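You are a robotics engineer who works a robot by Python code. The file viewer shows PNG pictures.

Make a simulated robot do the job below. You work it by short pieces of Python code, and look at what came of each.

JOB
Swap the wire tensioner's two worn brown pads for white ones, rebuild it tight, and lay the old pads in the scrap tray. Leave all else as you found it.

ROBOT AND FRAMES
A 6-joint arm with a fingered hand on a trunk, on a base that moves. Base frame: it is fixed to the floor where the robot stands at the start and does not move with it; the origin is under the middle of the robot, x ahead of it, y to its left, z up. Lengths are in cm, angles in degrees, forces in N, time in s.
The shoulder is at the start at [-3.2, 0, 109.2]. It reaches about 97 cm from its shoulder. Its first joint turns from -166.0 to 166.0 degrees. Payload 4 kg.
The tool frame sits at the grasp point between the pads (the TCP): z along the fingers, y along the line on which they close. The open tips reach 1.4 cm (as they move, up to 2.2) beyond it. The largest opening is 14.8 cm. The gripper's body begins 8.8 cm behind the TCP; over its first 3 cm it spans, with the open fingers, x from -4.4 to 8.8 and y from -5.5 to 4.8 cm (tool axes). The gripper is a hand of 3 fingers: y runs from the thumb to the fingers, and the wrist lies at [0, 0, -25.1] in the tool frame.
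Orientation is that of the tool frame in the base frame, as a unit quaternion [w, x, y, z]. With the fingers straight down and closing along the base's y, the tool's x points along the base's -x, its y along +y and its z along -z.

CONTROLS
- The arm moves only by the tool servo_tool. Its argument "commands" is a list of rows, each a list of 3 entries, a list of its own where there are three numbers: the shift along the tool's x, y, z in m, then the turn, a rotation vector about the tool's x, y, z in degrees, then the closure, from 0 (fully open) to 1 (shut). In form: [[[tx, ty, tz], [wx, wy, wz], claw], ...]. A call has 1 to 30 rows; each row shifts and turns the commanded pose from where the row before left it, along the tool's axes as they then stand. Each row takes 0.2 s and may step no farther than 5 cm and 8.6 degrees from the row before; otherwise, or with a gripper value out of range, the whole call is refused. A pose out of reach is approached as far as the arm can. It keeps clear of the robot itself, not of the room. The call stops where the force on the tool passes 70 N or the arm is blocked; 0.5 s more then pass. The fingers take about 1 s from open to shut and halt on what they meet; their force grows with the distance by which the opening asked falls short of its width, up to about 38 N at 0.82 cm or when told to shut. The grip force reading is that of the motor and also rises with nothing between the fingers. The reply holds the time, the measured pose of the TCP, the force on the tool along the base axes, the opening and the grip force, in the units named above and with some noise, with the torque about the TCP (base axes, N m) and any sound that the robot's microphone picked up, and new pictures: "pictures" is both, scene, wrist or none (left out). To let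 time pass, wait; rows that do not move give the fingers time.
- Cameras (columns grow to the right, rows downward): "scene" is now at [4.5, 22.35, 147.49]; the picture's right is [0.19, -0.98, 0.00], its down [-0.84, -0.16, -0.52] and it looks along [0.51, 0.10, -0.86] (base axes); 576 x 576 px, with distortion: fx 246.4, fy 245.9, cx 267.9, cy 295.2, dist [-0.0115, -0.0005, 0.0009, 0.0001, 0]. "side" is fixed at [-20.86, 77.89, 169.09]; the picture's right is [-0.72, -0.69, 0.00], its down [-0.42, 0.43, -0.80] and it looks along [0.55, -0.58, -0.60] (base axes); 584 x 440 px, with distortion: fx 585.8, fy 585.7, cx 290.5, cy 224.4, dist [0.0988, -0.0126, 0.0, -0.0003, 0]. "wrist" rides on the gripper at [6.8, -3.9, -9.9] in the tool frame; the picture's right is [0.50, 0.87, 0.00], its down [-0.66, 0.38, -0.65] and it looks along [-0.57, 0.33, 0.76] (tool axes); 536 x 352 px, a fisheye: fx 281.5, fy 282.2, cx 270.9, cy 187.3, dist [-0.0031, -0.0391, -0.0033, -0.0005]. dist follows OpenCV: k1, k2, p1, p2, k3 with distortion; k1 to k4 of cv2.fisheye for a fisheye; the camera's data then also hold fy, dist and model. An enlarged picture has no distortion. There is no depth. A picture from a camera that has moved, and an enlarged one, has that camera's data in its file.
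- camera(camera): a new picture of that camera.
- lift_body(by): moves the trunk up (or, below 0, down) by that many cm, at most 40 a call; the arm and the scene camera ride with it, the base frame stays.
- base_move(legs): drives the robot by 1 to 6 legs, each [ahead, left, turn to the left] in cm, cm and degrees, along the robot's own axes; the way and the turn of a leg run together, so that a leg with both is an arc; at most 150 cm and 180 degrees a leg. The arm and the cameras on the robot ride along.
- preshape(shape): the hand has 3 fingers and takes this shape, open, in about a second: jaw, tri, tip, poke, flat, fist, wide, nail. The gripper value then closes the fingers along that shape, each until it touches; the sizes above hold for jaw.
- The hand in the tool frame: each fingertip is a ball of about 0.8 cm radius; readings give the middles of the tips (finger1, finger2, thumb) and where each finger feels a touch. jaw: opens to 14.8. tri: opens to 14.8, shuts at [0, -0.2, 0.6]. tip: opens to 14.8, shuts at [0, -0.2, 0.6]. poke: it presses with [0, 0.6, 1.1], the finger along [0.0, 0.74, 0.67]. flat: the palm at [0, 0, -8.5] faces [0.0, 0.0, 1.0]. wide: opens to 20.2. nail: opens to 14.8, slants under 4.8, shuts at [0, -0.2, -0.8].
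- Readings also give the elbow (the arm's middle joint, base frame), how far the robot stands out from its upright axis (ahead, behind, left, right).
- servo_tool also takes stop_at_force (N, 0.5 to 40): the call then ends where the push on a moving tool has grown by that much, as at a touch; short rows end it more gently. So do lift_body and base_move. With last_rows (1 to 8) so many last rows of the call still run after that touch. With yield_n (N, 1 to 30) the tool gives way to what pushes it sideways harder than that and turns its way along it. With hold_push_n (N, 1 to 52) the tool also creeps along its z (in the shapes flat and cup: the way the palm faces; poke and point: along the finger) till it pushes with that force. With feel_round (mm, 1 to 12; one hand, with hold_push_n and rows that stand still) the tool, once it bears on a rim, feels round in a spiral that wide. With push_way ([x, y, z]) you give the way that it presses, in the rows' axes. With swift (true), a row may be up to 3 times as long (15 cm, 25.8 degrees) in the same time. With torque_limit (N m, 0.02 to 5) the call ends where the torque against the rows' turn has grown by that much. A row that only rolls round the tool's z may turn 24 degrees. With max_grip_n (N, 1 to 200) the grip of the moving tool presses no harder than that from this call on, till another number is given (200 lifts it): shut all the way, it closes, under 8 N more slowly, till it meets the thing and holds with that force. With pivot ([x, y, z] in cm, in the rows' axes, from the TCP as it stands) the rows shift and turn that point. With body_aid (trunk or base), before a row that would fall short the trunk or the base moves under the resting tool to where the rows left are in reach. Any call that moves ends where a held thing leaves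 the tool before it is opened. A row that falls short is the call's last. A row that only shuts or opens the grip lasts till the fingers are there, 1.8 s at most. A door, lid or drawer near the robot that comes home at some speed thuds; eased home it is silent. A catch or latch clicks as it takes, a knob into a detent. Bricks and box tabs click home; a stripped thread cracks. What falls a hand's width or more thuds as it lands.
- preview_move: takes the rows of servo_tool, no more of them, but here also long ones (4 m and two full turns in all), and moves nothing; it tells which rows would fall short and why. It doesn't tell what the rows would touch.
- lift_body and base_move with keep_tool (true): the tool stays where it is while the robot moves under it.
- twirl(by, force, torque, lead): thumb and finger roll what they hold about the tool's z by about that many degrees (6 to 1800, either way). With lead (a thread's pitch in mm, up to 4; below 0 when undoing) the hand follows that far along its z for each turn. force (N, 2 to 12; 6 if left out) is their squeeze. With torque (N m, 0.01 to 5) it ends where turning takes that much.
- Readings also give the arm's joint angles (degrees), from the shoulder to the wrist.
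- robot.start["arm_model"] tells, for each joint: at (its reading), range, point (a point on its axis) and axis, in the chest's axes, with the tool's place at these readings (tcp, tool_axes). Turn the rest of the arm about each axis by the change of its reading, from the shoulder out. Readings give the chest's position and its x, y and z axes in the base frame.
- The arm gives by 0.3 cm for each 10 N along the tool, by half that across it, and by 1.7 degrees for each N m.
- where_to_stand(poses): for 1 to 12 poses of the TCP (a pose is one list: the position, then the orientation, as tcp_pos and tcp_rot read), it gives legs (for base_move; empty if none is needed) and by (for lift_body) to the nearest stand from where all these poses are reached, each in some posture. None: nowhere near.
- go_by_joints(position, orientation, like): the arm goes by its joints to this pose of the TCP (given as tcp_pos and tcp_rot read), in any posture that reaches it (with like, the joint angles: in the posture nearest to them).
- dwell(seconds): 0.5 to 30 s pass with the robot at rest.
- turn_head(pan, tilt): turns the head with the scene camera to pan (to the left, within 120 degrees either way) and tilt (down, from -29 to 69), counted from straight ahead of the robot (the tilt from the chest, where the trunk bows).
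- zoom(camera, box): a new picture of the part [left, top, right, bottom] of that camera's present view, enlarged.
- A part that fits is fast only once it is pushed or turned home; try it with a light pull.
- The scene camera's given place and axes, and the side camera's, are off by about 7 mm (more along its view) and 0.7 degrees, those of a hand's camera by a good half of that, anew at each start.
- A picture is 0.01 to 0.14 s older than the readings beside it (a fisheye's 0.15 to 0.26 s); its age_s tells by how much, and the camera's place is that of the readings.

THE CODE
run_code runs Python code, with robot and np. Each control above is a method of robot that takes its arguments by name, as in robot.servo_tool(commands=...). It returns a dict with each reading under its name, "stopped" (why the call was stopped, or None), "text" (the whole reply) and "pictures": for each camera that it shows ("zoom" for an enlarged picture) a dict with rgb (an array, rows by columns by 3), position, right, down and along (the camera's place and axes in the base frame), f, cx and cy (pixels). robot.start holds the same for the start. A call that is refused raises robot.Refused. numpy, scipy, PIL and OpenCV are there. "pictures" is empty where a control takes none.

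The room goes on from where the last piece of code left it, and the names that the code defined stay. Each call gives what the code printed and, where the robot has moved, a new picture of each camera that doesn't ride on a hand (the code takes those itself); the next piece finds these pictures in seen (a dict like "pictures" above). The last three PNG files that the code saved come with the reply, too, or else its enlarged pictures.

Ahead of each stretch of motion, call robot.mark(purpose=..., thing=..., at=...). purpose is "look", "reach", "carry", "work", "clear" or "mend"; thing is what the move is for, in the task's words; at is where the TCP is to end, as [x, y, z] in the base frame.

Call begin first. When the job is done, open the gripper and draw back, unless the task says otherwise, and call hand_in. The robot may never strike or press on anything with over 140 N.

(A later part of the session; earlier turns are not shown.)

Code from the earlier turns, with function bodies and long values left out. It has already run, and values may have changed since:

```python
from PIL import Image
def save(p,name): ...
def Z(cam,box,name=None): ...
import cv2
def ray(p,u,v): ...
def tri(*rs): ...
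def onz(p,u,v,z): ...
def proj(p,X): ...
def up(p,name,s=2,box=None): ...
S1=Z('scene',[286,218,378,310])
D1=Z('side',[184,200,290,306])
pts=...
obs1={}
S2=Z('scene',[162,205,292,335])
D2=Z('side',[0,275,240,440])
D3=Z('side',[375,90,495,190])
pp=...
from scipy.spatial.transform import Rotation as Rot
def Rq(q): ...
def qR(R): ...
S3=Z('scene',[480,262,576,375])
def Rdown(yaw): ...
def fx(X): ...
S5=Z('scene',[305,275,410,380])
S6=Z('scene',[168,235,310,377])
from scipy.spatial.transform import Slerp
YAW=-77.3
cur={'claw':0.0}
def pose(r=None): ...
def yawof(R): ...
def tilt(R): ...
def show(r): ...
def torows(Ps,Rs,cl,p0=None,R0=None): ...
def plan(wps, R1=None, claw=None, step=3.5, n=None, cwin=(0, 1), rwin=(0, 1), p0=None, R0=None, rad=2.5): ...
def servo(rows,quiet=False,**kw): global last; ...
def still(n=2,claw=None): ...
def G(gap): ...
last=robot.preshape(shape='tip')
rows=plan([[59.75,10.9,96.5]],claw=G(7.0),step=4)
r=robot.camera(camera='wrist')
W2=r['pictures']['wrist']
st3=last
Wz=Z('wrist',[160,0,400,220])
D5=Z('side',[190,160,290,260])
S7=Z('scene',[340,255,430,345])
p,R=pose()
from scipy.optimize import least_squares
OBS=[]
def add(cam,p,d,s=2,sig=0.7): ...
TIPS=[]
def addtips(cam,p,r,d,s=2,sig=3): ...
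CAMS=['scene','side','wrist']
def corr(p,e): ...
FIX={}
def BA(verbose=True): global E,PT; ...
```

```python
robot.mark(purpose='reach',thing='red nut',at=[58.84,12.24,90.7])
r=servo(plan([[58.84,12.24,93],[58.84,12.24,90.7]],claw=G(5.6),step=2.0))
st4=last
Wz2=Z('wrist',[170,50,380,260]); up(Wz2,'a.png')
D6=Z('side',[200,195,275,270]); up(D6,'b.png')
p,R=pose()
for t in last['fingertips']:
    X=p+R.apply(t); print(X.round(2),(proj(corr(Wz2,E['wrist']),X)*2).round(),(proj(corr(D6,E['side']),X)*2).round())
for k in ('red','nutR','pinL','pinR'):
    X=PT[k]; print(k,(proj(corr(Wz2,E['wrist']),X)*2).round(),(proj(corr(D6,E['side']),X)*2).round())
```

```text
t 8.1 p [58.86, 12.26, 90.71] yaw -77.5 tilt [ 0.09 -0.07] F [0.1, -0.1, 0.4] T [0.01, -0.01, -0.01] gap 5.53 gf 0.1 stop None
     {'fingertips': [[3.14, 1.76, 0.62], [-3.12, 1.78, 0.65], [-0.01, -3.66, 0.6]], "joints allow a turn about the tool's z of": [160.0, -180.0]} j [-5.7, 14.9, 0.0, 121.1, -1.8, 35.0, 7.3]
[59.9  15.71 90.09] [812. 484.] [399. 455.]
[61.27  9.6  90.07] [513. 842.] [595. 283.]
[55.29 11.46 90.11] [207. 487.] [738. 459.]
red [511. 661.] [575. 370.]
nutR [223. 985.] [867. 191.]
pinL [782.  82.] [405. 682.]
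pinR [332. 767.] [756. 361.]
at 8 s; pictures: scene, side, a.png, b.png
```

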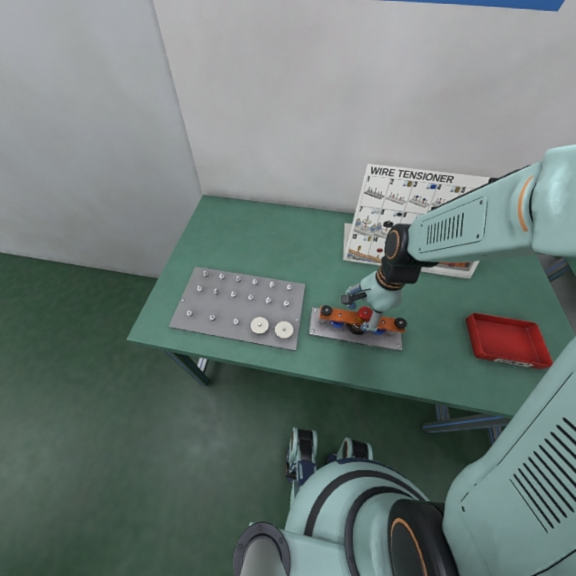

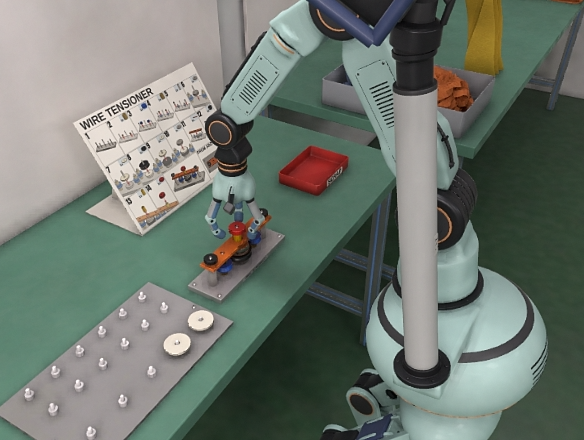

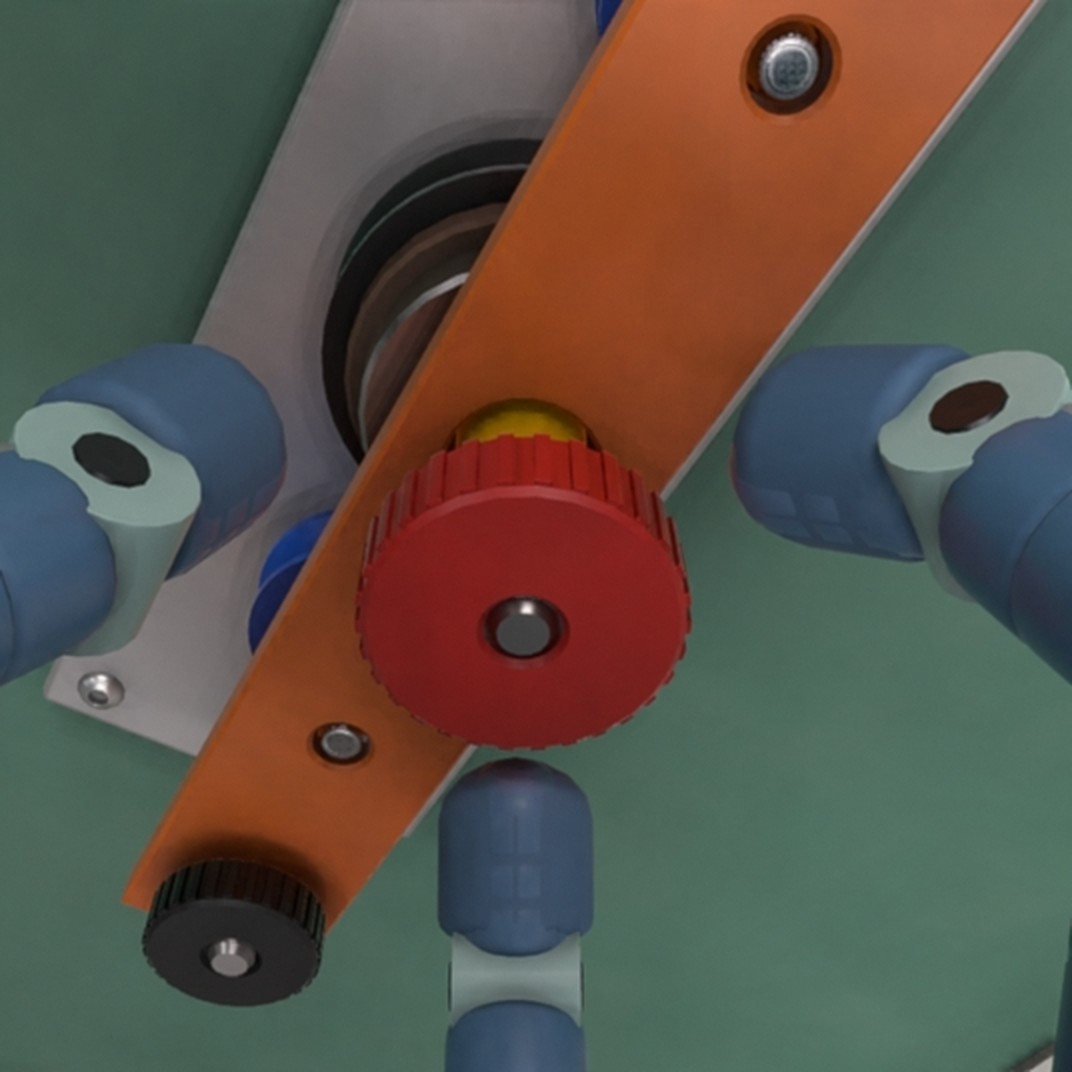

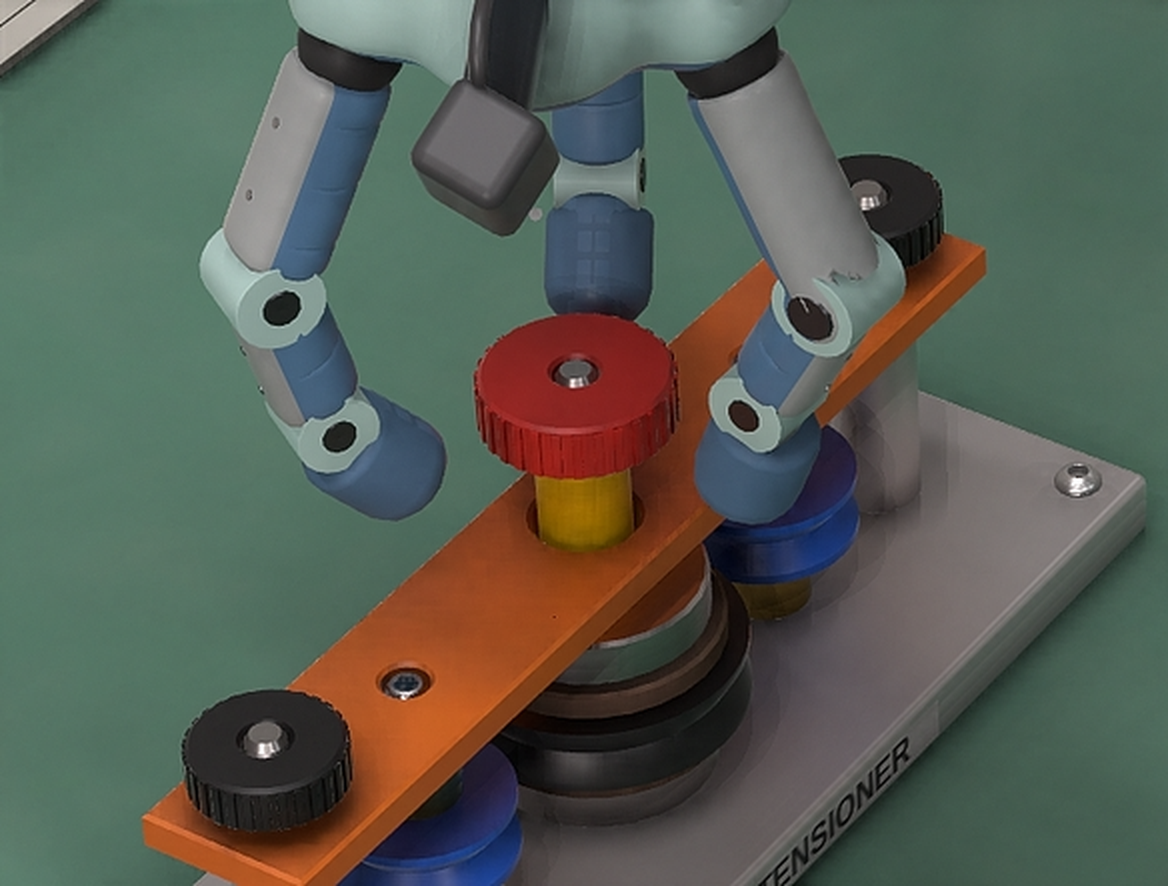

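```python
add('wrist',Wz2,{'red':(522,633),'pinL':(792,70),'pinR':(341,745),'nutR':(230,961),'scrFR':(99,697),'barFR':(123,900),'d_f1b':(968,407),'d_thb':(111,460)},sig=1.0)
add('side',D6,{'red':(575,370),'pinL':(405,682),'nutL':(264,734),'nutR':(866,191),'scrFR':(1078,472),'barFR':(986,250),'barBL':(144,818),'d_f1b':(339,436),'d_thb':(743,416)})
addtips('wrist',Wz2,st4,{0:(828,452),1:(516,830),2:(190,445)},sig=4)
addtips('side',D6,st4,{0:(388,460),1:(599,275),2:(755,463)},sig=3)
BA()
```

```text
rms 0.9698562846312382 off [-0.21  0.21]
scene [-0.2   0.04  0.4   0.38 -0.55 -0.12]
side [ 0.23 -0.17  0.19 -0.28 -0.24 -0.07]
wrist [-0.01  0.17 -1.01 -0.61  0.16  0.15]
A1 [64.13 34.82 82.59] [70.21 19.87 82.59] [0.1  0.06 0.22]
A2 [62.9  40.27 82.59] [70.22 25.46 82.59] [0.09 0.06 0.22]
A3 [61.69 45.74 82.59] [70.24 31.06 82.59] [0.09 0.06 0.22]
A4 [60.5  51.21 82.59] [70.28 36.66 82.59] [0.09 0.06 0.22]
A5 [59.27 56.66 82.59] [70.27 42.25 82.59] [0.09 0.06 0.22]
A6 [58.05 62.15 82.59] [70.3  47.86 82.59] [0.08 0.06 0.22]
B1 [58.31 33.52 82.59] [64.26 19.88 82.59] [0.09 0.07 0.22]
B2 [57.08 38.95 82.59] [64.24 25.45 82.59] [0.09 0.06 0.22]
B3 [55.86 44.42 82.59] [64.26 31.05 82.59] [0.08 0.06 0.22]
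B4 [54.64 49.91 82.59] [64.28 36.67 82.59] [0.08 0.06 0.22]
B5 [53.44 55.36 82.59] [64.31 42.26 82.59] [0.08 0.06 0.22]
B6 [52.2  60.86 82.59] [64.3  47.9  82.59] [0.08 0.06 0.22]
C1 [49.73 30.75 82.59] [55.28 19.07 82.59] [0.08 0.07 0.22]
C2 [48.16 37.79 82.59] [55.29 26.27 82.59] [0.08 0.07 0.22]
C3 [46.57 44.81 82.59] [55.28 33.48 82.59] [0.07 0.06 0.22]
C4 [45.   51.84 82.59] [55.3  40.67 82.59] [0.07 0.06 0.22]
C5 [43.42 58.86 82.6 ] [55.3  47.88 82.6 ] [0.07 0.07 0.22]
bBR [68.07 30.67 80.34] [73.15 14.96 80.34] [0.14 0.07 0.25]
bFR [45.9  25.63 80.25] [50.41 14.91 80.25] [0.09 0.07 0.24]
barBL [58.35 23.42 86.79] [62.07 10.02 86.79] [0.08 0.07 0.21]
barFL [54.84 22.66 86.78] [58.48 10.05 86.78] [0.08 0.07 0.21]
barFR [59.71  0.82 86.77] [ 58.43 -12.33  86.77] [0.09 0.09 0.21]
bscrL [46.97 63.78 80.59] [59.84 51.89 80.59] [0.08 0.07 0.23]
bscrR [54.79 28.62 80.59] [59.74 15.88 80.59] [0.1  0.07 0.23]
d_f1 [60.98 16.22 97.04] [63.06  2.42 97.04] [0.11 0.07 0.23]
d_f1b [59.51 17.38 91.5 ] [61.87  3.87 91.5 ] [0.09 0.07 0.22]
d_th [54.92 10.54 97.7 ] [55.9  -1.79 97.7 ] [0.08 0.09 0.22]
d_thb [54.22 12.2  91.94] [ 5.558e+01 -2.000e-02  9.194e+01] [0.08 0.08 0.22]
nutL [56.94 21.6  88.45] [60.3   8.55 88.45] [0.08 0.07 0.21]
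nutR [61.15  2.64 88.45] [ 60.24 -10.87  88.45] [0.09 0.09 0.21]
pinL [57.75 17.76 86.9 ] [60.24  4.63 86.9 ] [0.08 0.07 0.21]
pinR [60.25  6.59 86.88] [60.22 -6.82 86.88] [0.09 0.08 0.21]
red [59.06 12.11 90.31] [60.28 -1.17 90.31] [0.08 0.07 0.21]
scrBL [59.71 24.6  81.17] [63.65 10.87 81.17] [0.09 0.07 0.22]
scrFL [53.08 23.11 81.17] [56.86 10.88 81.17] [0.08 0.07 0.22]
scrFR [58.32 -0.28 81.17] [ 56.83 -13.1   81.17] [0.09 0.1  0.22]
at 8 s; pictures: none, as the robot has not moved
```

```python
robot.mark(purpose='reach',thing='red nut',at=[59.0,12.16,90.4])
rows=plan([[59.0,12.16,90.4]],claw=G(4.6),n=2)+still(1,1.0)+still(3,1.0)
r=servo(rows,max_grip_n=8)
print(r['text'])
Wz3=Z('wrist',[170,50,380,260]); up(Wz3,'a.png')
D7=Z('side',[200,195,275,270]); up(D7,'b.png')
```

```text
t 9.9 p [59.02, 12.08, 90.45] yaw -77.2 tilt [-0.02  0.16] F [0.1, -0.4, -0.4] T [-0.03, 0.0, 0.02] gap 3.23 gf 5.1 stop None
     {'mean force': [-0.49, -0.51, 0.3], 'fingertips': [[2.04, 1.15, 0.55], [-2.03, 1.26, 0.61], [-0.09, -2.33, 0.58]], 'touch': [[1.59, 1.01, 0.46], [-1.5, 0.98, 0.54], [0.03, -1.75, 0.59]], "joints allow a turn about the tool's z of": [160.0, -180.0]} j [-5.2, 15.4, 0.0, 121.0, -1.0, 34.6, 5.9]
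time: 9.9
tcp_pos: [59.02, 12.08, 90.45]
tcp_rot: [-0.001, 0.624, 0.782, 0.001]
contact_force: [0.1, -0.4, -0.4]
mean force: [-0.49, -0.51, 0.3]
torque: [-0.03, 0.0, 0.02]
finger_gap: 3.23
grasp_force: 5.1
shape: tip
fingertips: [[2.04, 1.15, 0.55], [-2.03, 1.26, 0.61], [-0.09, -2.33, 0.58]]
touch: [[1.59, 1.01, 0.46], [-1.5, 0.98, 0.54], [0.03, -1.75, 0.59]]
joint angles: [-5.2, 15.4, 0.0, 121.0, -1.0, 34.6, 5.9]
elbow: [37.42, 4.9, 142.06]
joints allow a turn about the tool's z of: [160.0, -180.0]
trunk travel left (down, up): [-24.5, 7.2]
robot x, y, heading: [22.6, 0.02, 12.8]
stands out: [43.4, 29.5, 34.1, 26.0]
chest position: [16.37, -1.36, 109.58]
chest axes: [[0.9633, 0.2173, -0.1578], [-0.22, 0.9755, 0.0], [0.154, 0.0347, 0.9875]]
head pan, tilt: [10.7, 58.8]
at 10 s; pictures: scene, side, a.png, b.png
```

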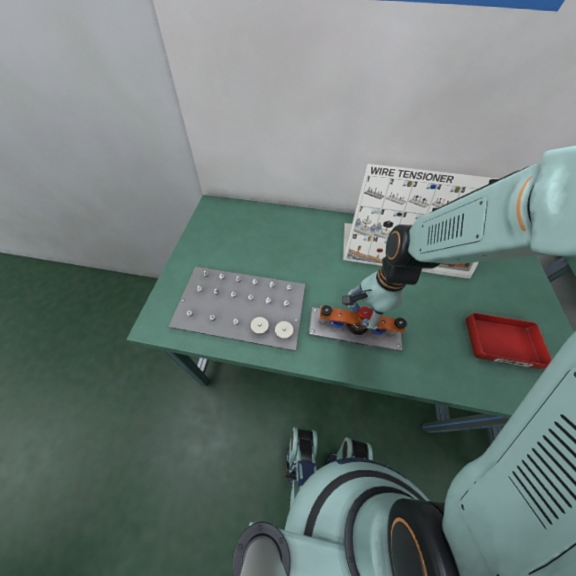

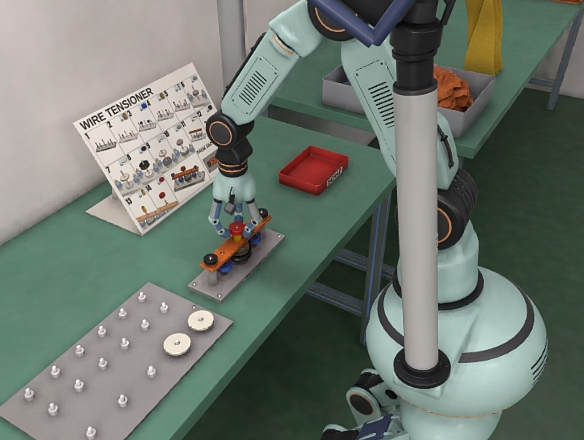

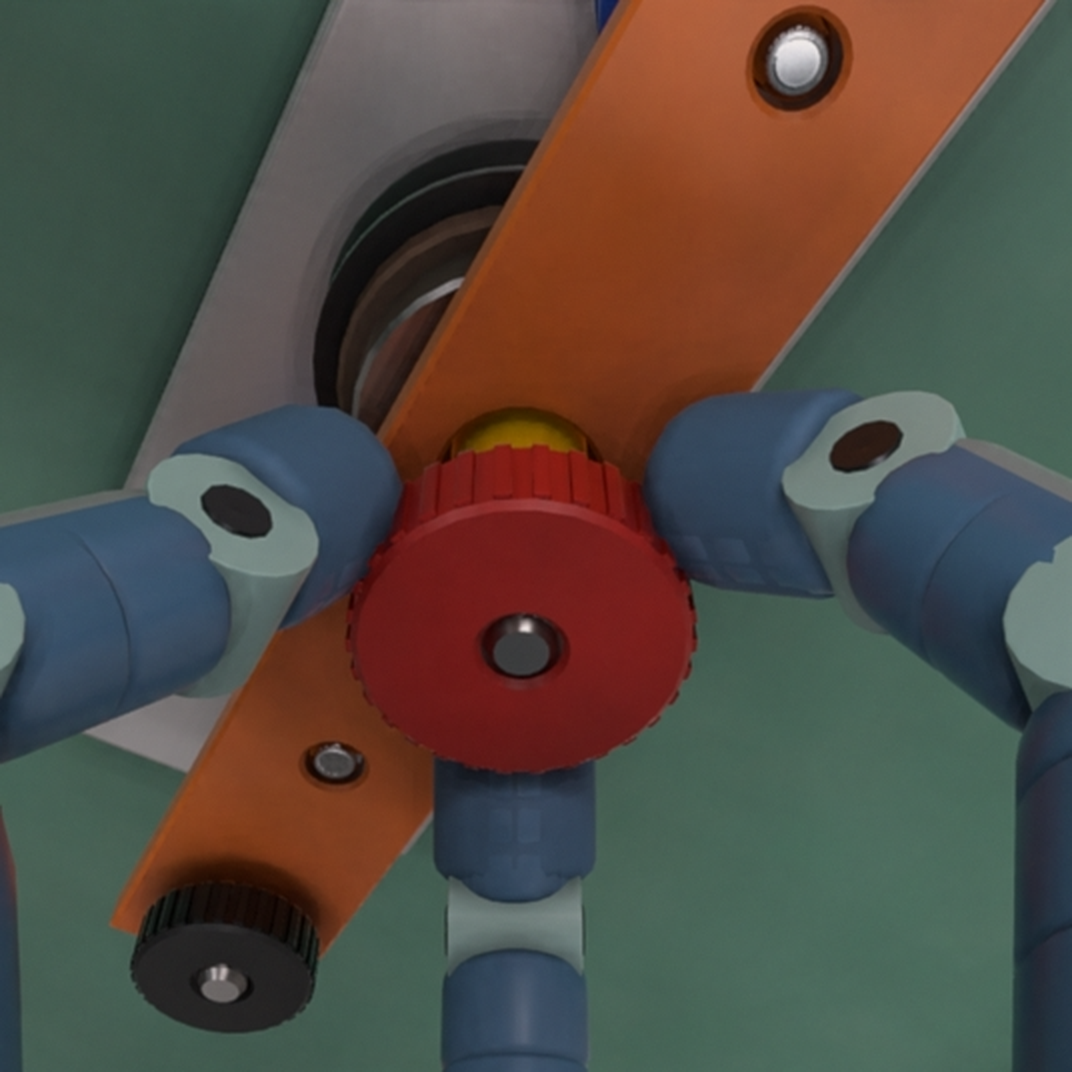

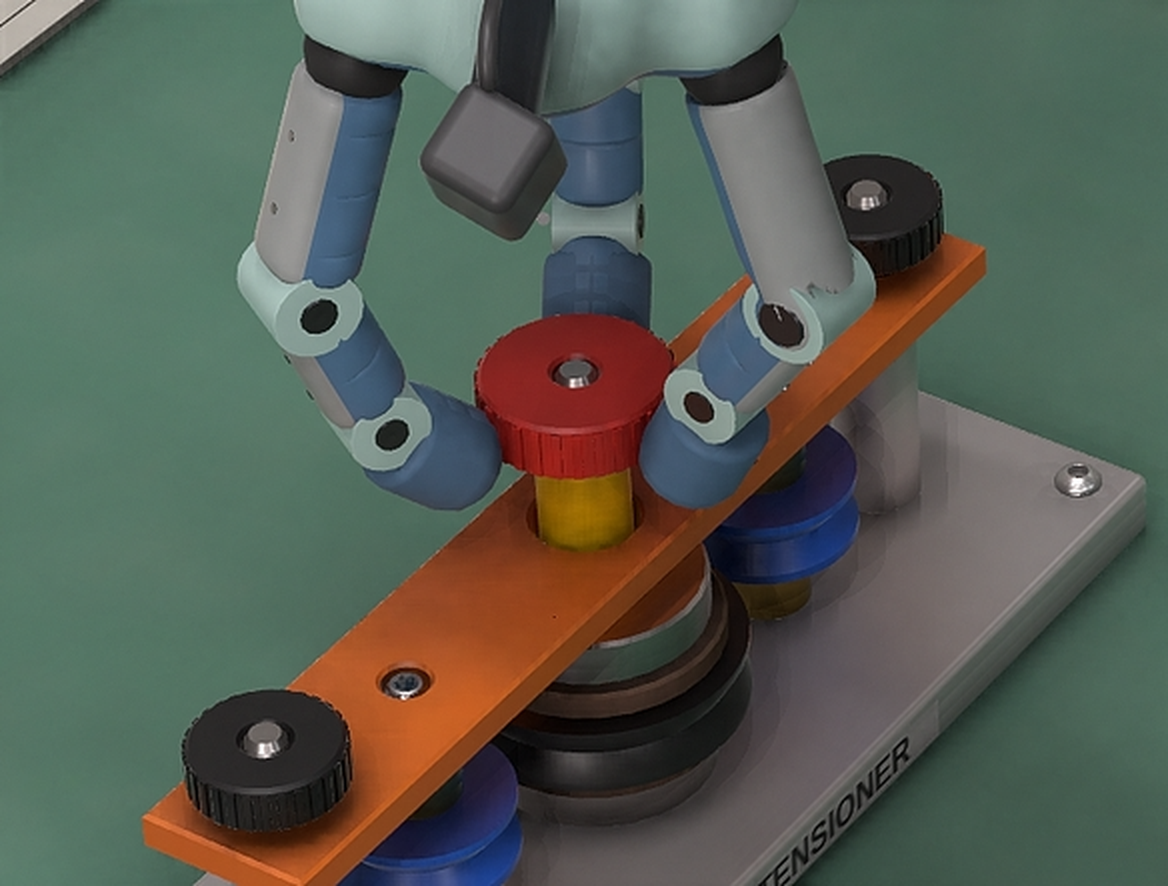

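```python
st5=last
POST=np.array([59.01,12.08])
robot.mark(purpose='work',thing='red nut',at=[59.01,12.08,90.65])
last=robot.twirl(by=-360,lead=-2.0,force=8); print(last['text'])
Wz=Z('wrist',[170,50,380,260]); up(Wz,'a.png')
D8=Z('side',[200,195,275,270]); up(D8,'b.png')
```

```text
time: 44.2
tcp_pos: [58.92, 12.16, 90.52]
tcp_rot: [0.0, 0.623, 0.783, 0.002]
contact_force: [1.1, 0.7, 0.4]
mean force: [-0.12, 0.13, 0.1]
torque: [0.02, 0.01, -0.01]
finger_gap: 4.24
grasp_force: 0.1
shape: tip
fingertips: [[2.62, 1.45, 0.6], [-2.51, 1.53, 0.63], [0.06, -3.02, 0.57]]
joint angles: [-5.2, 15.1, 0.0, 121.1, -1.0, 34.6, 5.7]
elbow: [37.57, 4.68, 141.61]
trunk travel left (down, up): [-24.4, 7.2]
robot x, y, heading: [22.6, 0.02, 12.8]
stands out: [43.4, 29.5, 34.1, 26.0]
chest position: [16.37, -1.35, 109.58]
chest axes: [[0.9633, 0.2173, -0.1578], [-0.22, 0.9755, 0.0], [0.154, 0.0347, 0.9875]]
head pan, tilt: [10.7, 58.8]
fingers rolled: -360.0
strokes: 4
at 44 s; pictures: scene, side, a.png, b.png
```

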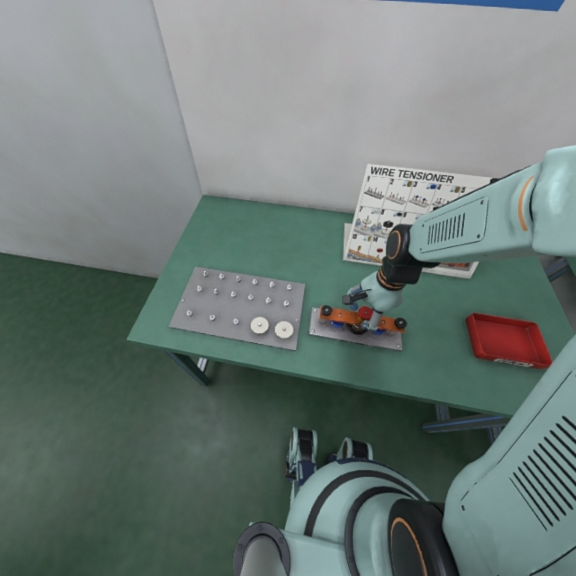

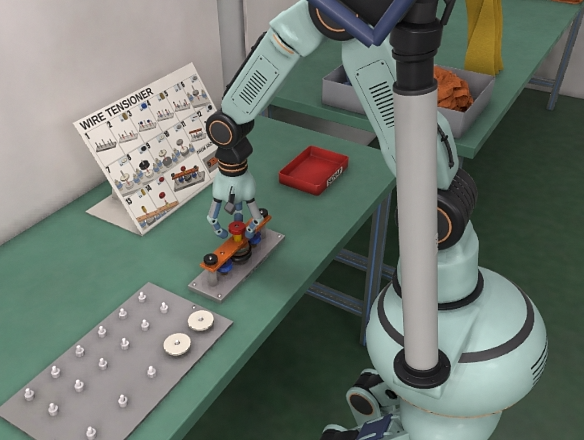

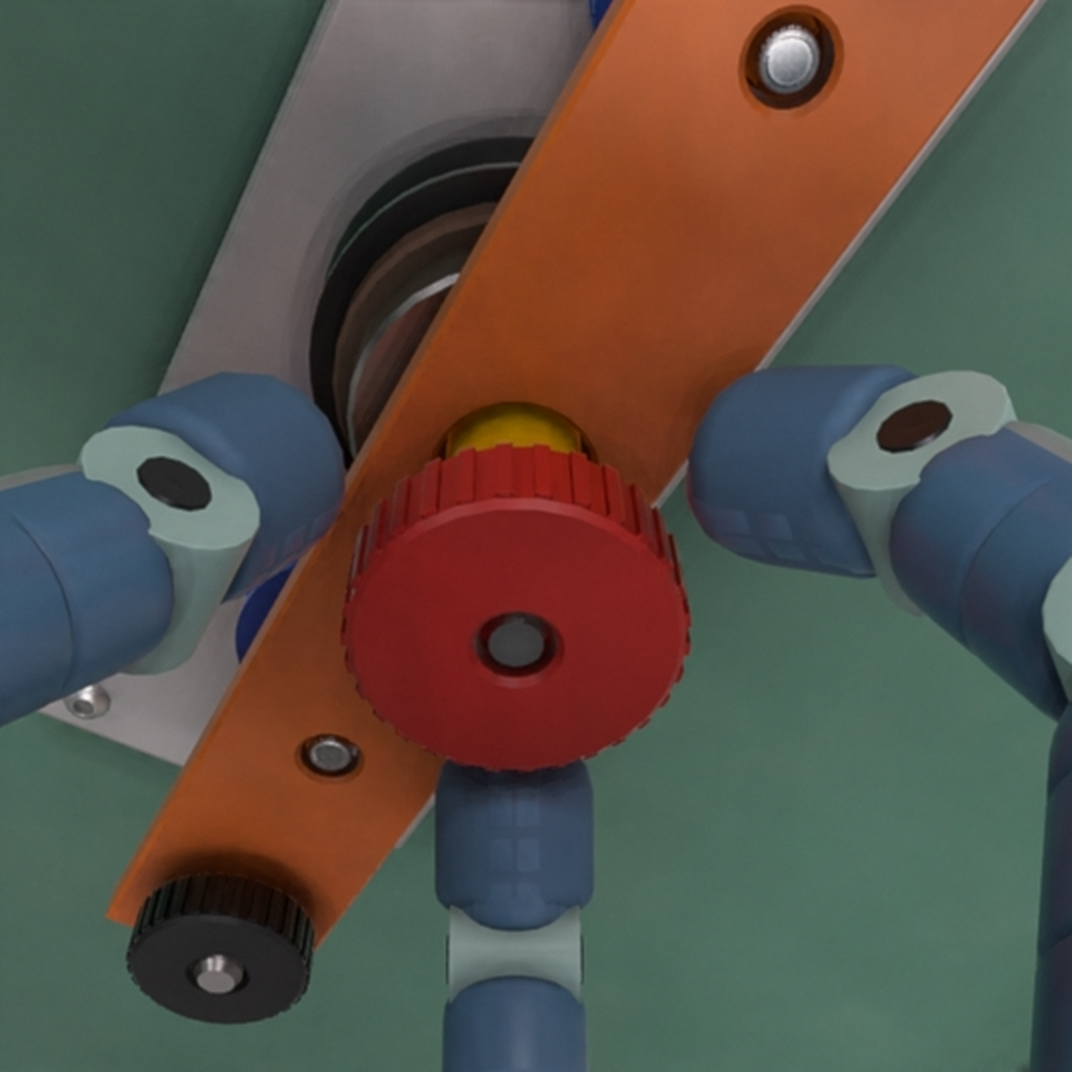

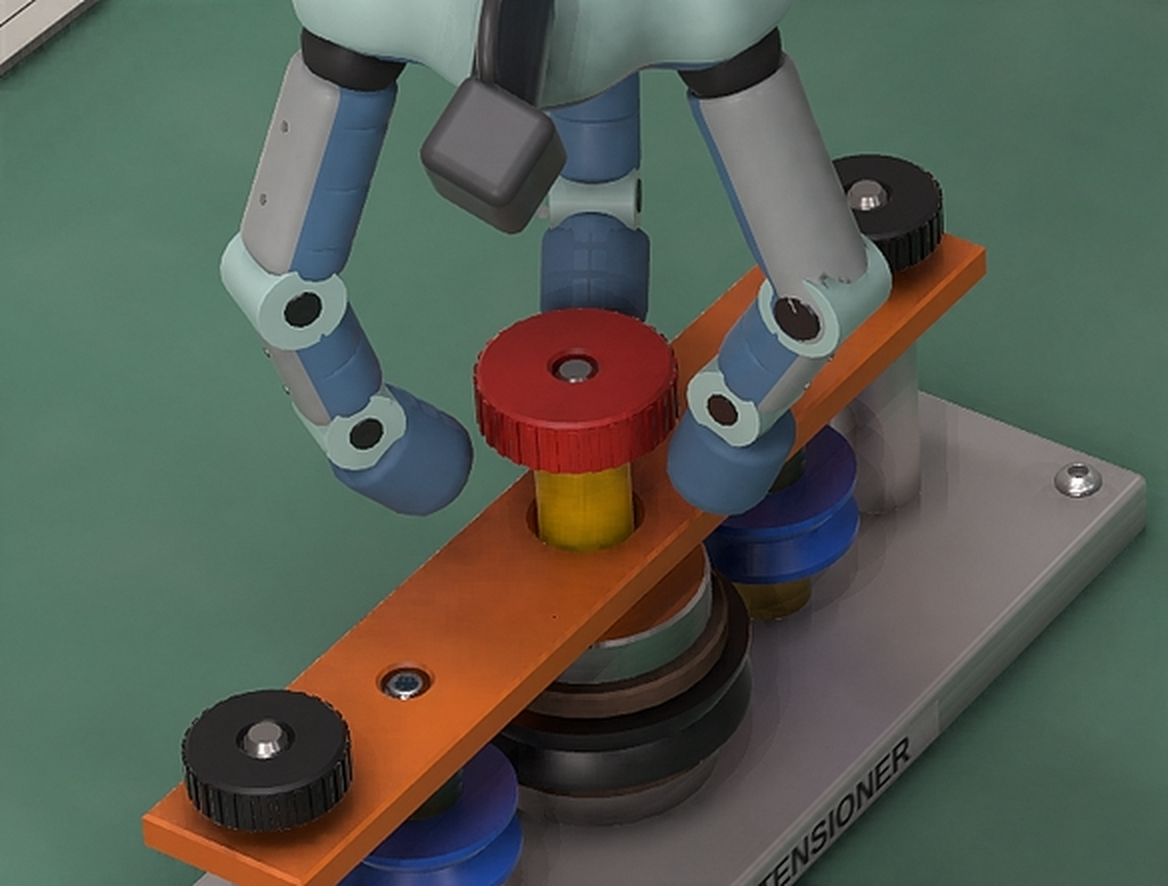

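```python
def redmask(p):
    a=p['rgb'].astype(float); return np.clip((a[...,0]-2.2*a[...,1]-10)/20,0,1)
def topedge(p,c0,c1,r0,r1):
    m=redmask(p)[r0:r1,c0:c1]; return r1-m.sum(0).mean()
for p in (D6,D7,D8):
    m=redmask(p); print(topedge(p,275,300,145,170), 225+m[225:250,275:300].sum(0).mean())
pc=corr(D7,E['side']); print(proj(pc,[59,12.1,91])-proj(pc,[59,12.1,90]))
```

```text
158.1248 238.8452
158.2496 238.8996
155.37 236.40879999999999
[ -1.5266181  -21.25145429]
at 44 s; pictures: none, as the robot has not moved
```

```python
r=robot.camera(camera='wrist'); print(r['text']); print(r.keys())
ps=[robot.camera(camera='wrist')['pictures']['wrist'] for i in range(6)]
for p in ps: print(p['position'],p['along'],p['right'])
```

```text
taken
dict_keys(['stopped', 'text', 'taken', 'pictures'])
[ 53.51  17.82 100.45] [ 0.448  -0.4733 -0.7584] [0.7311 0.6823 0.0059]
[ 53.51  17.82 100.45] [ 0.448  -0.4733 -0.7584] [0.7311 0.6823 0.0059]
[ 53.51  17.82 100.45] [ 0.448  -0.4733 -0.7584] [0.7311 0.6823 0.0059]
[ 53.51  17.82 100.45] [ 0.448  -0.4733 -0.7584] [0.7311 0.6823 0.0059]
[ 53.51  17.82 100.45] [ 0.448  -0.4733 -0.7584] [0.7311 0.6823 0.0059]
[ 53.51  17.82 100.45] [ 0.448  -0.4733 -0.7584] [0.7311 0.6823 0.0059]
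at 44 s; pictures: none, as the robot has not moved
```

```python
def prof(total,vmax=23.5):
    a=abs(total); n=max(2,int(np.ceil(a/vmax+1.0))) 
    while True:
        w=np.ones(n)
        if n>=5: w[[0,-1]]=0.35; w[[1,-2]]=0.75
        elif n>=3: w[[0,-1]]=0.6
        w=w/w.sum()*a
        if w.max()<=vmax: break
        n+=1
    return w*np.sign(total)
def relyaw(r=None):
    r=r or last
    return (yawof(pose(r)[1])-YAW+180)%360-180
def rollrows(dyaw,dP,claw,vmax=23.5):
    # dyaw: world yaw change (ccw from above positive); dP world shift spread over the rows
    p,R=pose(); rows=[]; w=prof(dyaw,vmax)
    for x in w:
        t=R.inv().apply(np.array(dP)*x/w.sum())/100
        rows.append([[float(a) for a in t],[0,0,float(-x)],claw]); R=R*Rot.from_euler('z',-x,degrees=True)
    return rows
def brief(tag,r):
    print(tag,'t',r['time'],'p',r['tcp_pos'],'ry %.0f'%relyaw(r),'tilt',tilt(pose(r)[1]),'F',r.get('mean force',r['contact_force']),'T',r['torque'],'gap',r['finger_gap'],'gf',r['grasp_force'],'tz',[t[2] if t else None for t in r.get('touch',[])] ,r['stopped'] or '')
def regrip(xy,z,ry,gap_open,grip=8):
    p,R=pose(); rows=[]
    if cur['claw']>0.95: rows+=still(1,G(gap_open))
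    rows+=rollrows(ry-relyaw(),np.r_[xy,z]-p,G(gap_open))+still(1,1.0)
    r=servo(rows,quiet=True,max_grip_n=grip); brief('grip',r); return r
def undo_stroke(ang,pull=0.12,**kw):
    r=servo(rollrows(ang,[0,0,0.125*ang/360+pull],1.0)+still(2),quiet=True,**kw); brief('turn',r); return r
cur['claw']=G(4.24)
robot.mark(purpose='work',thing='red nut',at=[59.01,12.08,91.2])
zr=90.45+0.125; turned=360
regrip(POST,zr,-150,4.3)
r=undo_stroke(300); turned+=300; zr+=0.104
Wz=Z('wrist',[170,50,380,260]); up(Wz,'a.png',1)
D9=Z('side',[200,195,275,270]); up(D9,'b.png')
```

```text
grip t 47.5 p [58.9, 12.18, 90.67] ry -150 tilt [-0.06  0.15] F [1.5, -0.5, 0.3] T [0.03, -0.01, 0.03] gap 3.17 gf 8.1 tz [0.59, 0.57, 0.62] 
turn t 51.6 p [59.04, 12.09, 90.77] ry 150 tilt [0.07 0.48] F [-0.68, 0.21, -0.99] T [0.0, 0.01, -0.02] gap 3.1 gf 7.8 tz [0.53, 0.62, 0.53]
at 52 s; pictures: scene, side, a.png, b.png
```

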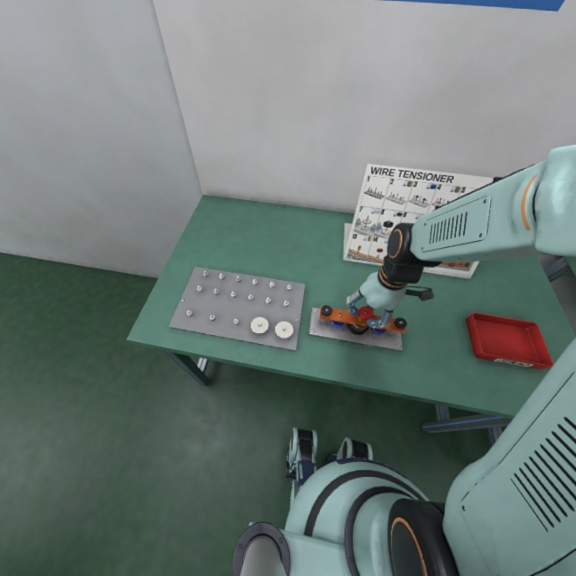

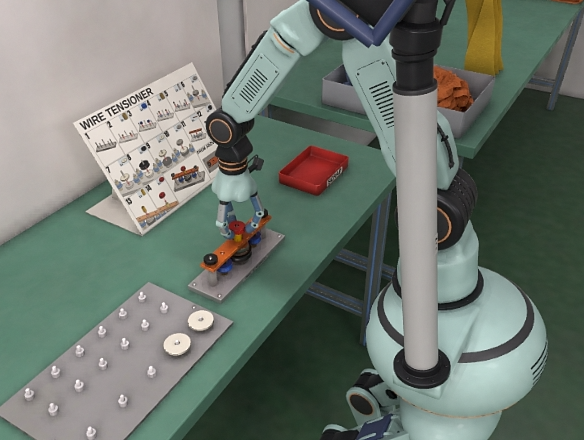

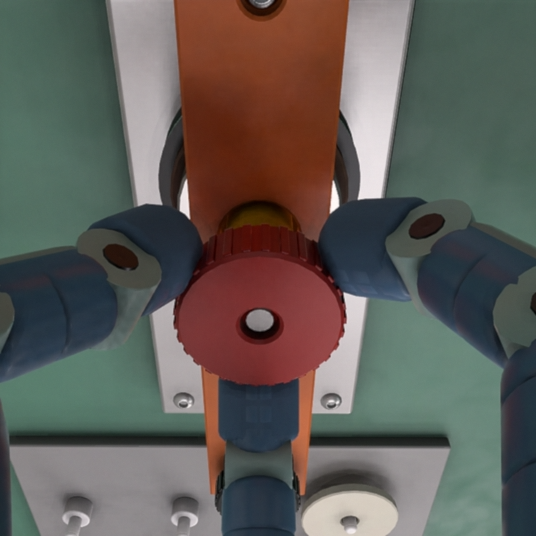

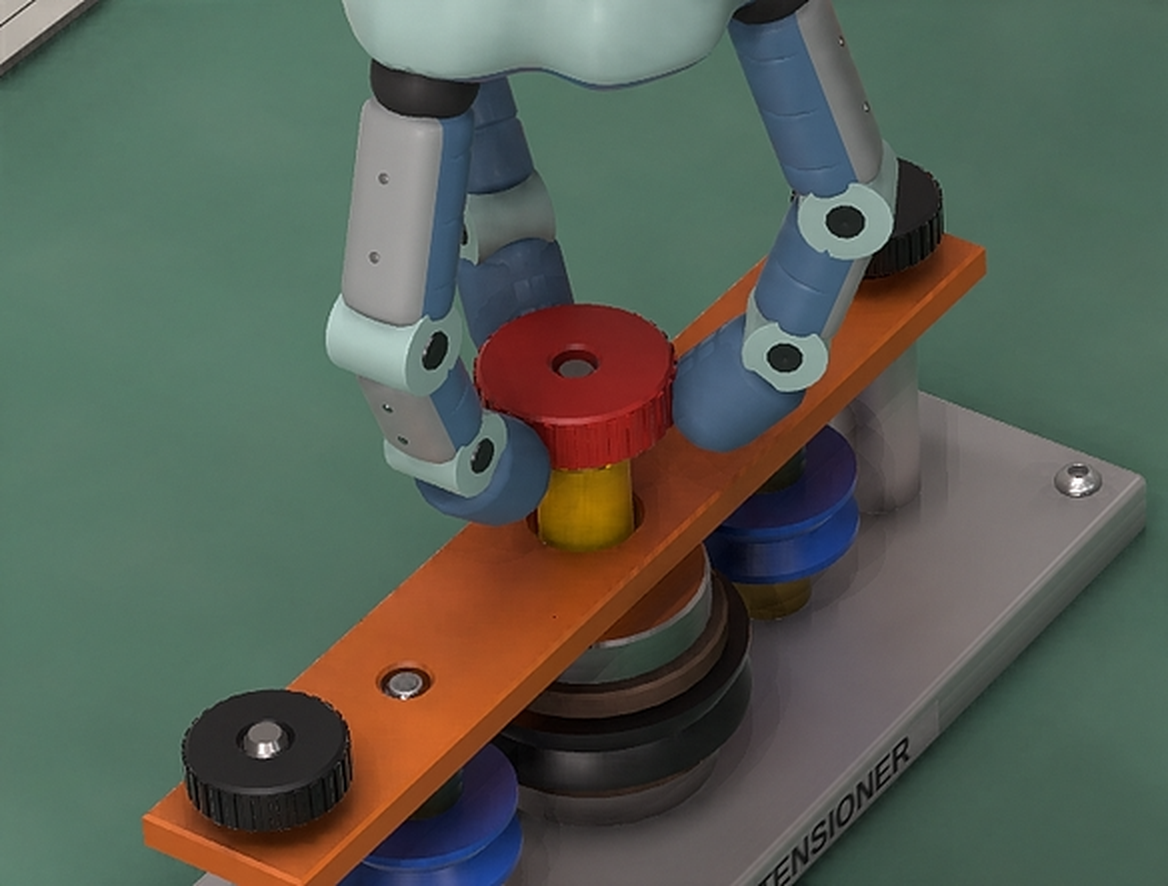

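```python
def regrip(xy,z,ry,gap_open,grip=8):
    p,R=pose(); rows=[]
    Rl=Rdown(yawof(R))
    w=(R.inv()*Rl).as_rotvec(degrees=True)
    d=np.r_[xy,z]-p
    rows+=[[[0,0,0],[0,0,0],G(gap_open)]] if cur['claw']>0.95 else []
    rr=rollrows(ry-relyaw(),d,G(gap_open))
    if np.linalg.norm(np.array(rr[0][1])+w)<8.5: rr[0][1]=[float(a) for a in np.array(rr[0][1])+w*[1,1,0]]
    rows+=rr+still(1,1.0)
    r=servo(rows,quiet=True,max_grip_n=grip); brief('grip',r); return r
def nutrise(p0=D7):
    p=Z('side',[200,195,275,270]); return p
for i in range(9):
    regrip(POST,zr-0.05,-150,4.3)
    r=undo_stroke(300,pull=0.25); turned+=300; zr+=0.104
    print('turned',turned,'zr',zr)
    if r['stopped'] or r['mean force'][2]>-1.2: break
Wz=Z('wrist',[170,50,380,260]); up(Wz,'a.png',1)
D9=Z('side',[200,195,275,270]); up(D9,'b.png')
```

```text
grip t 56.7 p [59.06, 12.11, 90.82] ry -150 tilt [-0.05 -0.1 ] F [0.1, -0.5, -0.6] T [-0.06, 0.02, 0.0] gap 3.31 gf 8.0 tz [0.67, 0.61, 0.51] 
turn t 60.2 p [59.01, 11.95, 91.08] ry 150 tilt [-0.41 -0.02] F [-0.91, -0.34, -4.85] T [-0.01, 0.01, -0.03] gap 3.26 gf 8.3 tz [0.59, 0.55, 0.62] 
turned 960 zr 90.783
grip t 65.8 p [59.0, 12.13, 90.73] ry -150 tilt [ 0.42 -0.18] F [0.0, -0.8, 0.6] T [-0.04, 0.01, 0.02] gap 3.18 gf 5.2 tz [0.63, 0.55, 0.65] 
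turn t 69.3 p [58.98, 12.11, 91.1] ry 150 tilt [ 0.2  -0.28] F [-3.26, -0.96, -4.44] T [-0.01, 0.0, -0.03] gap 3.11 gf 8.0 tz [0.56, 0.66, 0.55] 
turned 1260 zr 90.887
grip t 75.5 p [59.04, 12.16, 90.89] ry -150 tilt [ 0.16 -0.2 ] F [-0.7, -0.6, -1.0] T [0.02, 0.01, 0.0] gap 3.1 gf 6.9 tz [0.55, 0.64, 0.64] 
turn t 79.3 p [58.98, 12.04, 91.47] ry 150 tilt [ 0.07 -0.09] F [0.06, 0.15, -0.39] T [0.0, 0.0, 0.02] gap 3.03 gf 8.3 tz [0.61, 0.66, 0.58] 
turned 1560 zr 90.991
at 79 s; pictures: scene, side, a.png, b.png
```

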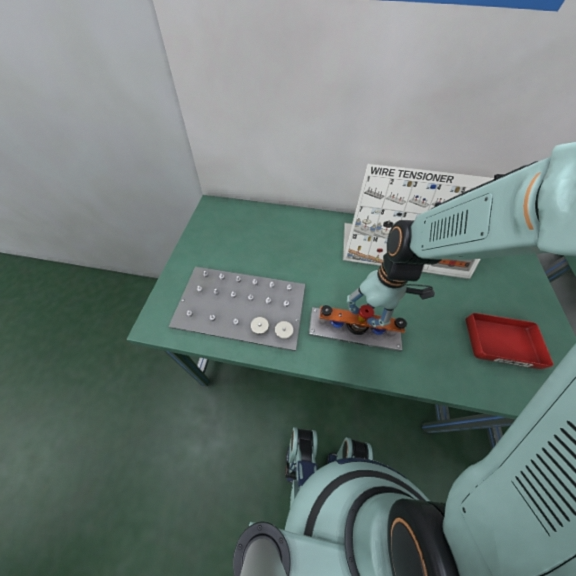

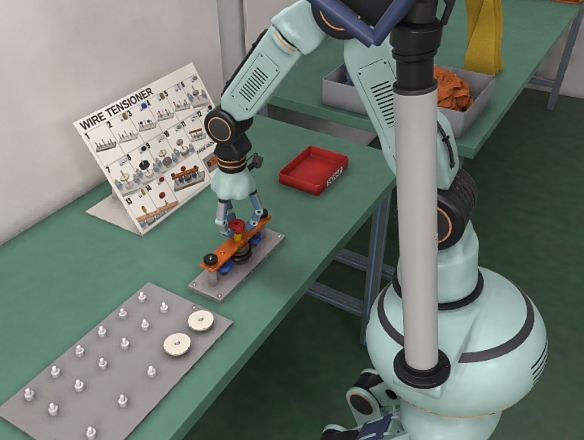

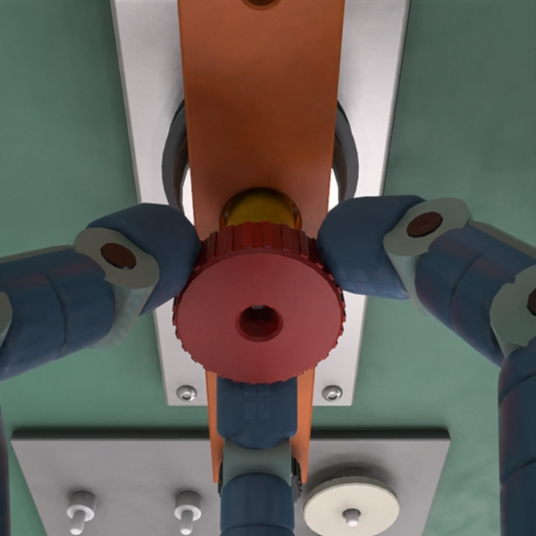

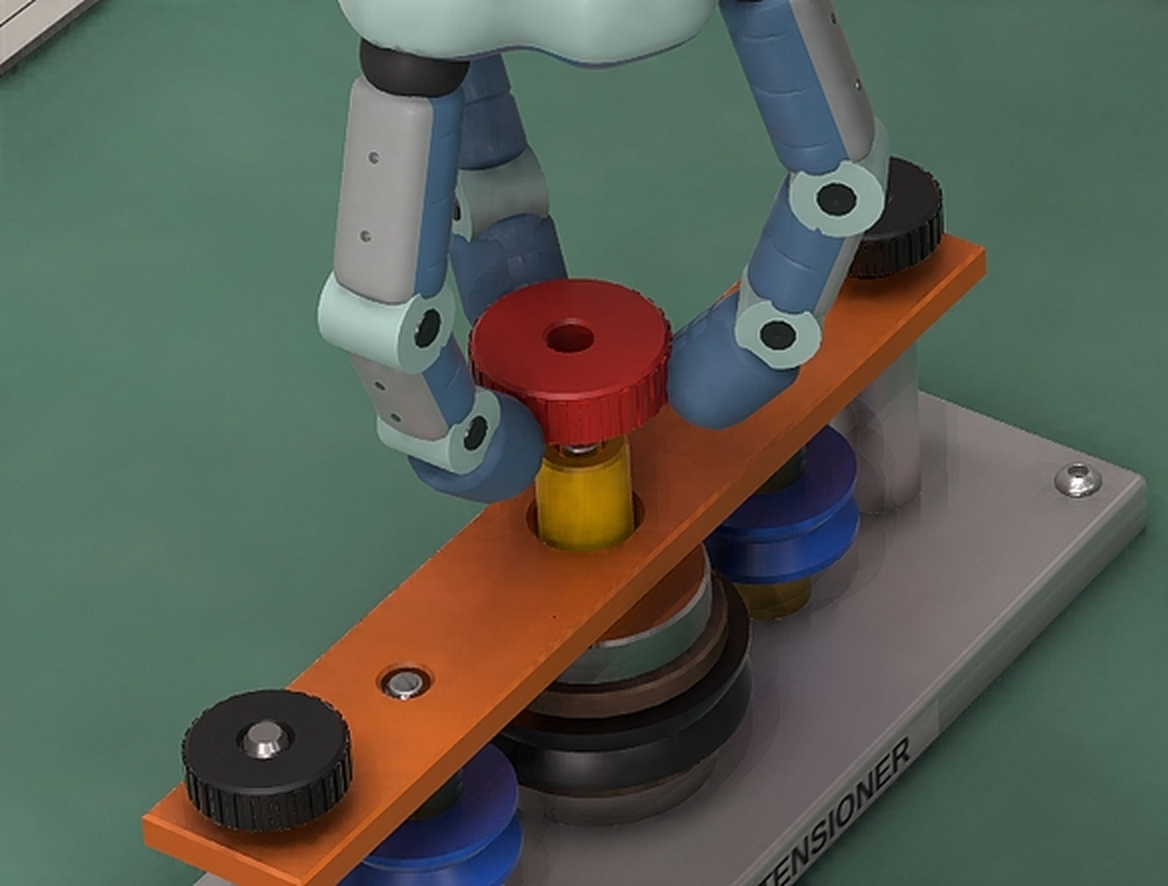

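```python
st6=last
Wz4=Z('wrist',[140,150,400,352]); 
def overlay(p,cam,names,name,s=2,extra=None):
    im=np.array(Image.fromarray(p['rgb']).resize((int(p['rgb'].shape[1]*s),int(p['rgb'].shape[0]*s)),Image.LANCZOS))
    pc=corr(p,E[cam]); out={}
    d={n:PT[n] for n in names}; d.update(extra or {})
    for n,X in d.items():
        if (np.array(X)-pc['position'])@pc['along']<=0: continue
        u,v=proj(pc,X)*s
        if 0<=u<im.shape[1] and 0<=v<im.shape[0]:
            out[n]=(int(round(u)),int(round(v)))
            cv2.drawMarker(im,out[n],(0,255,0),cv2.MARKER_CROSS,7,1); cv2.putText(im,n,(out[n][0]+14,out[n][1]-10),0,0.45,(255,255,0),1)
    Image.fromarray(im).save(name); print(out)
overlay(Wz4,'wrist',[n for n in PT if not n.startswith('d_')],'a.png')
```

```text
{'A1': (270, 511), 'A2': (296, 588), 'A3': (317, 652), 'A4': (335, 706), 'A5': (351, 751), 'A6': (364, 790), 'B1': (430, 511), 'B2': (441, 588), 'B3': (450, 652), 'B4': (457, 706), 'B5': (463, 751), 'B6': (468, 790), 'C1': (675, 497), 'C2': (658, 598), 'C3': (645, 676), 'C4': (634, 738), 'C5': (626, 790), 'bBR': (173, 377), 'bFR': (816, 373), 'barBL': (469, 435), 'barFL': (604, 435), 'bscrL': (546, 778), 'bscrR': (552, 398), 'nutL': (536, 452), 'pinL': (538, 289), 'red': (535, 167), 'scrBL': (431, 310), 'scrFL': (645, 310)}
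at 79 s; pictures: a.png
```

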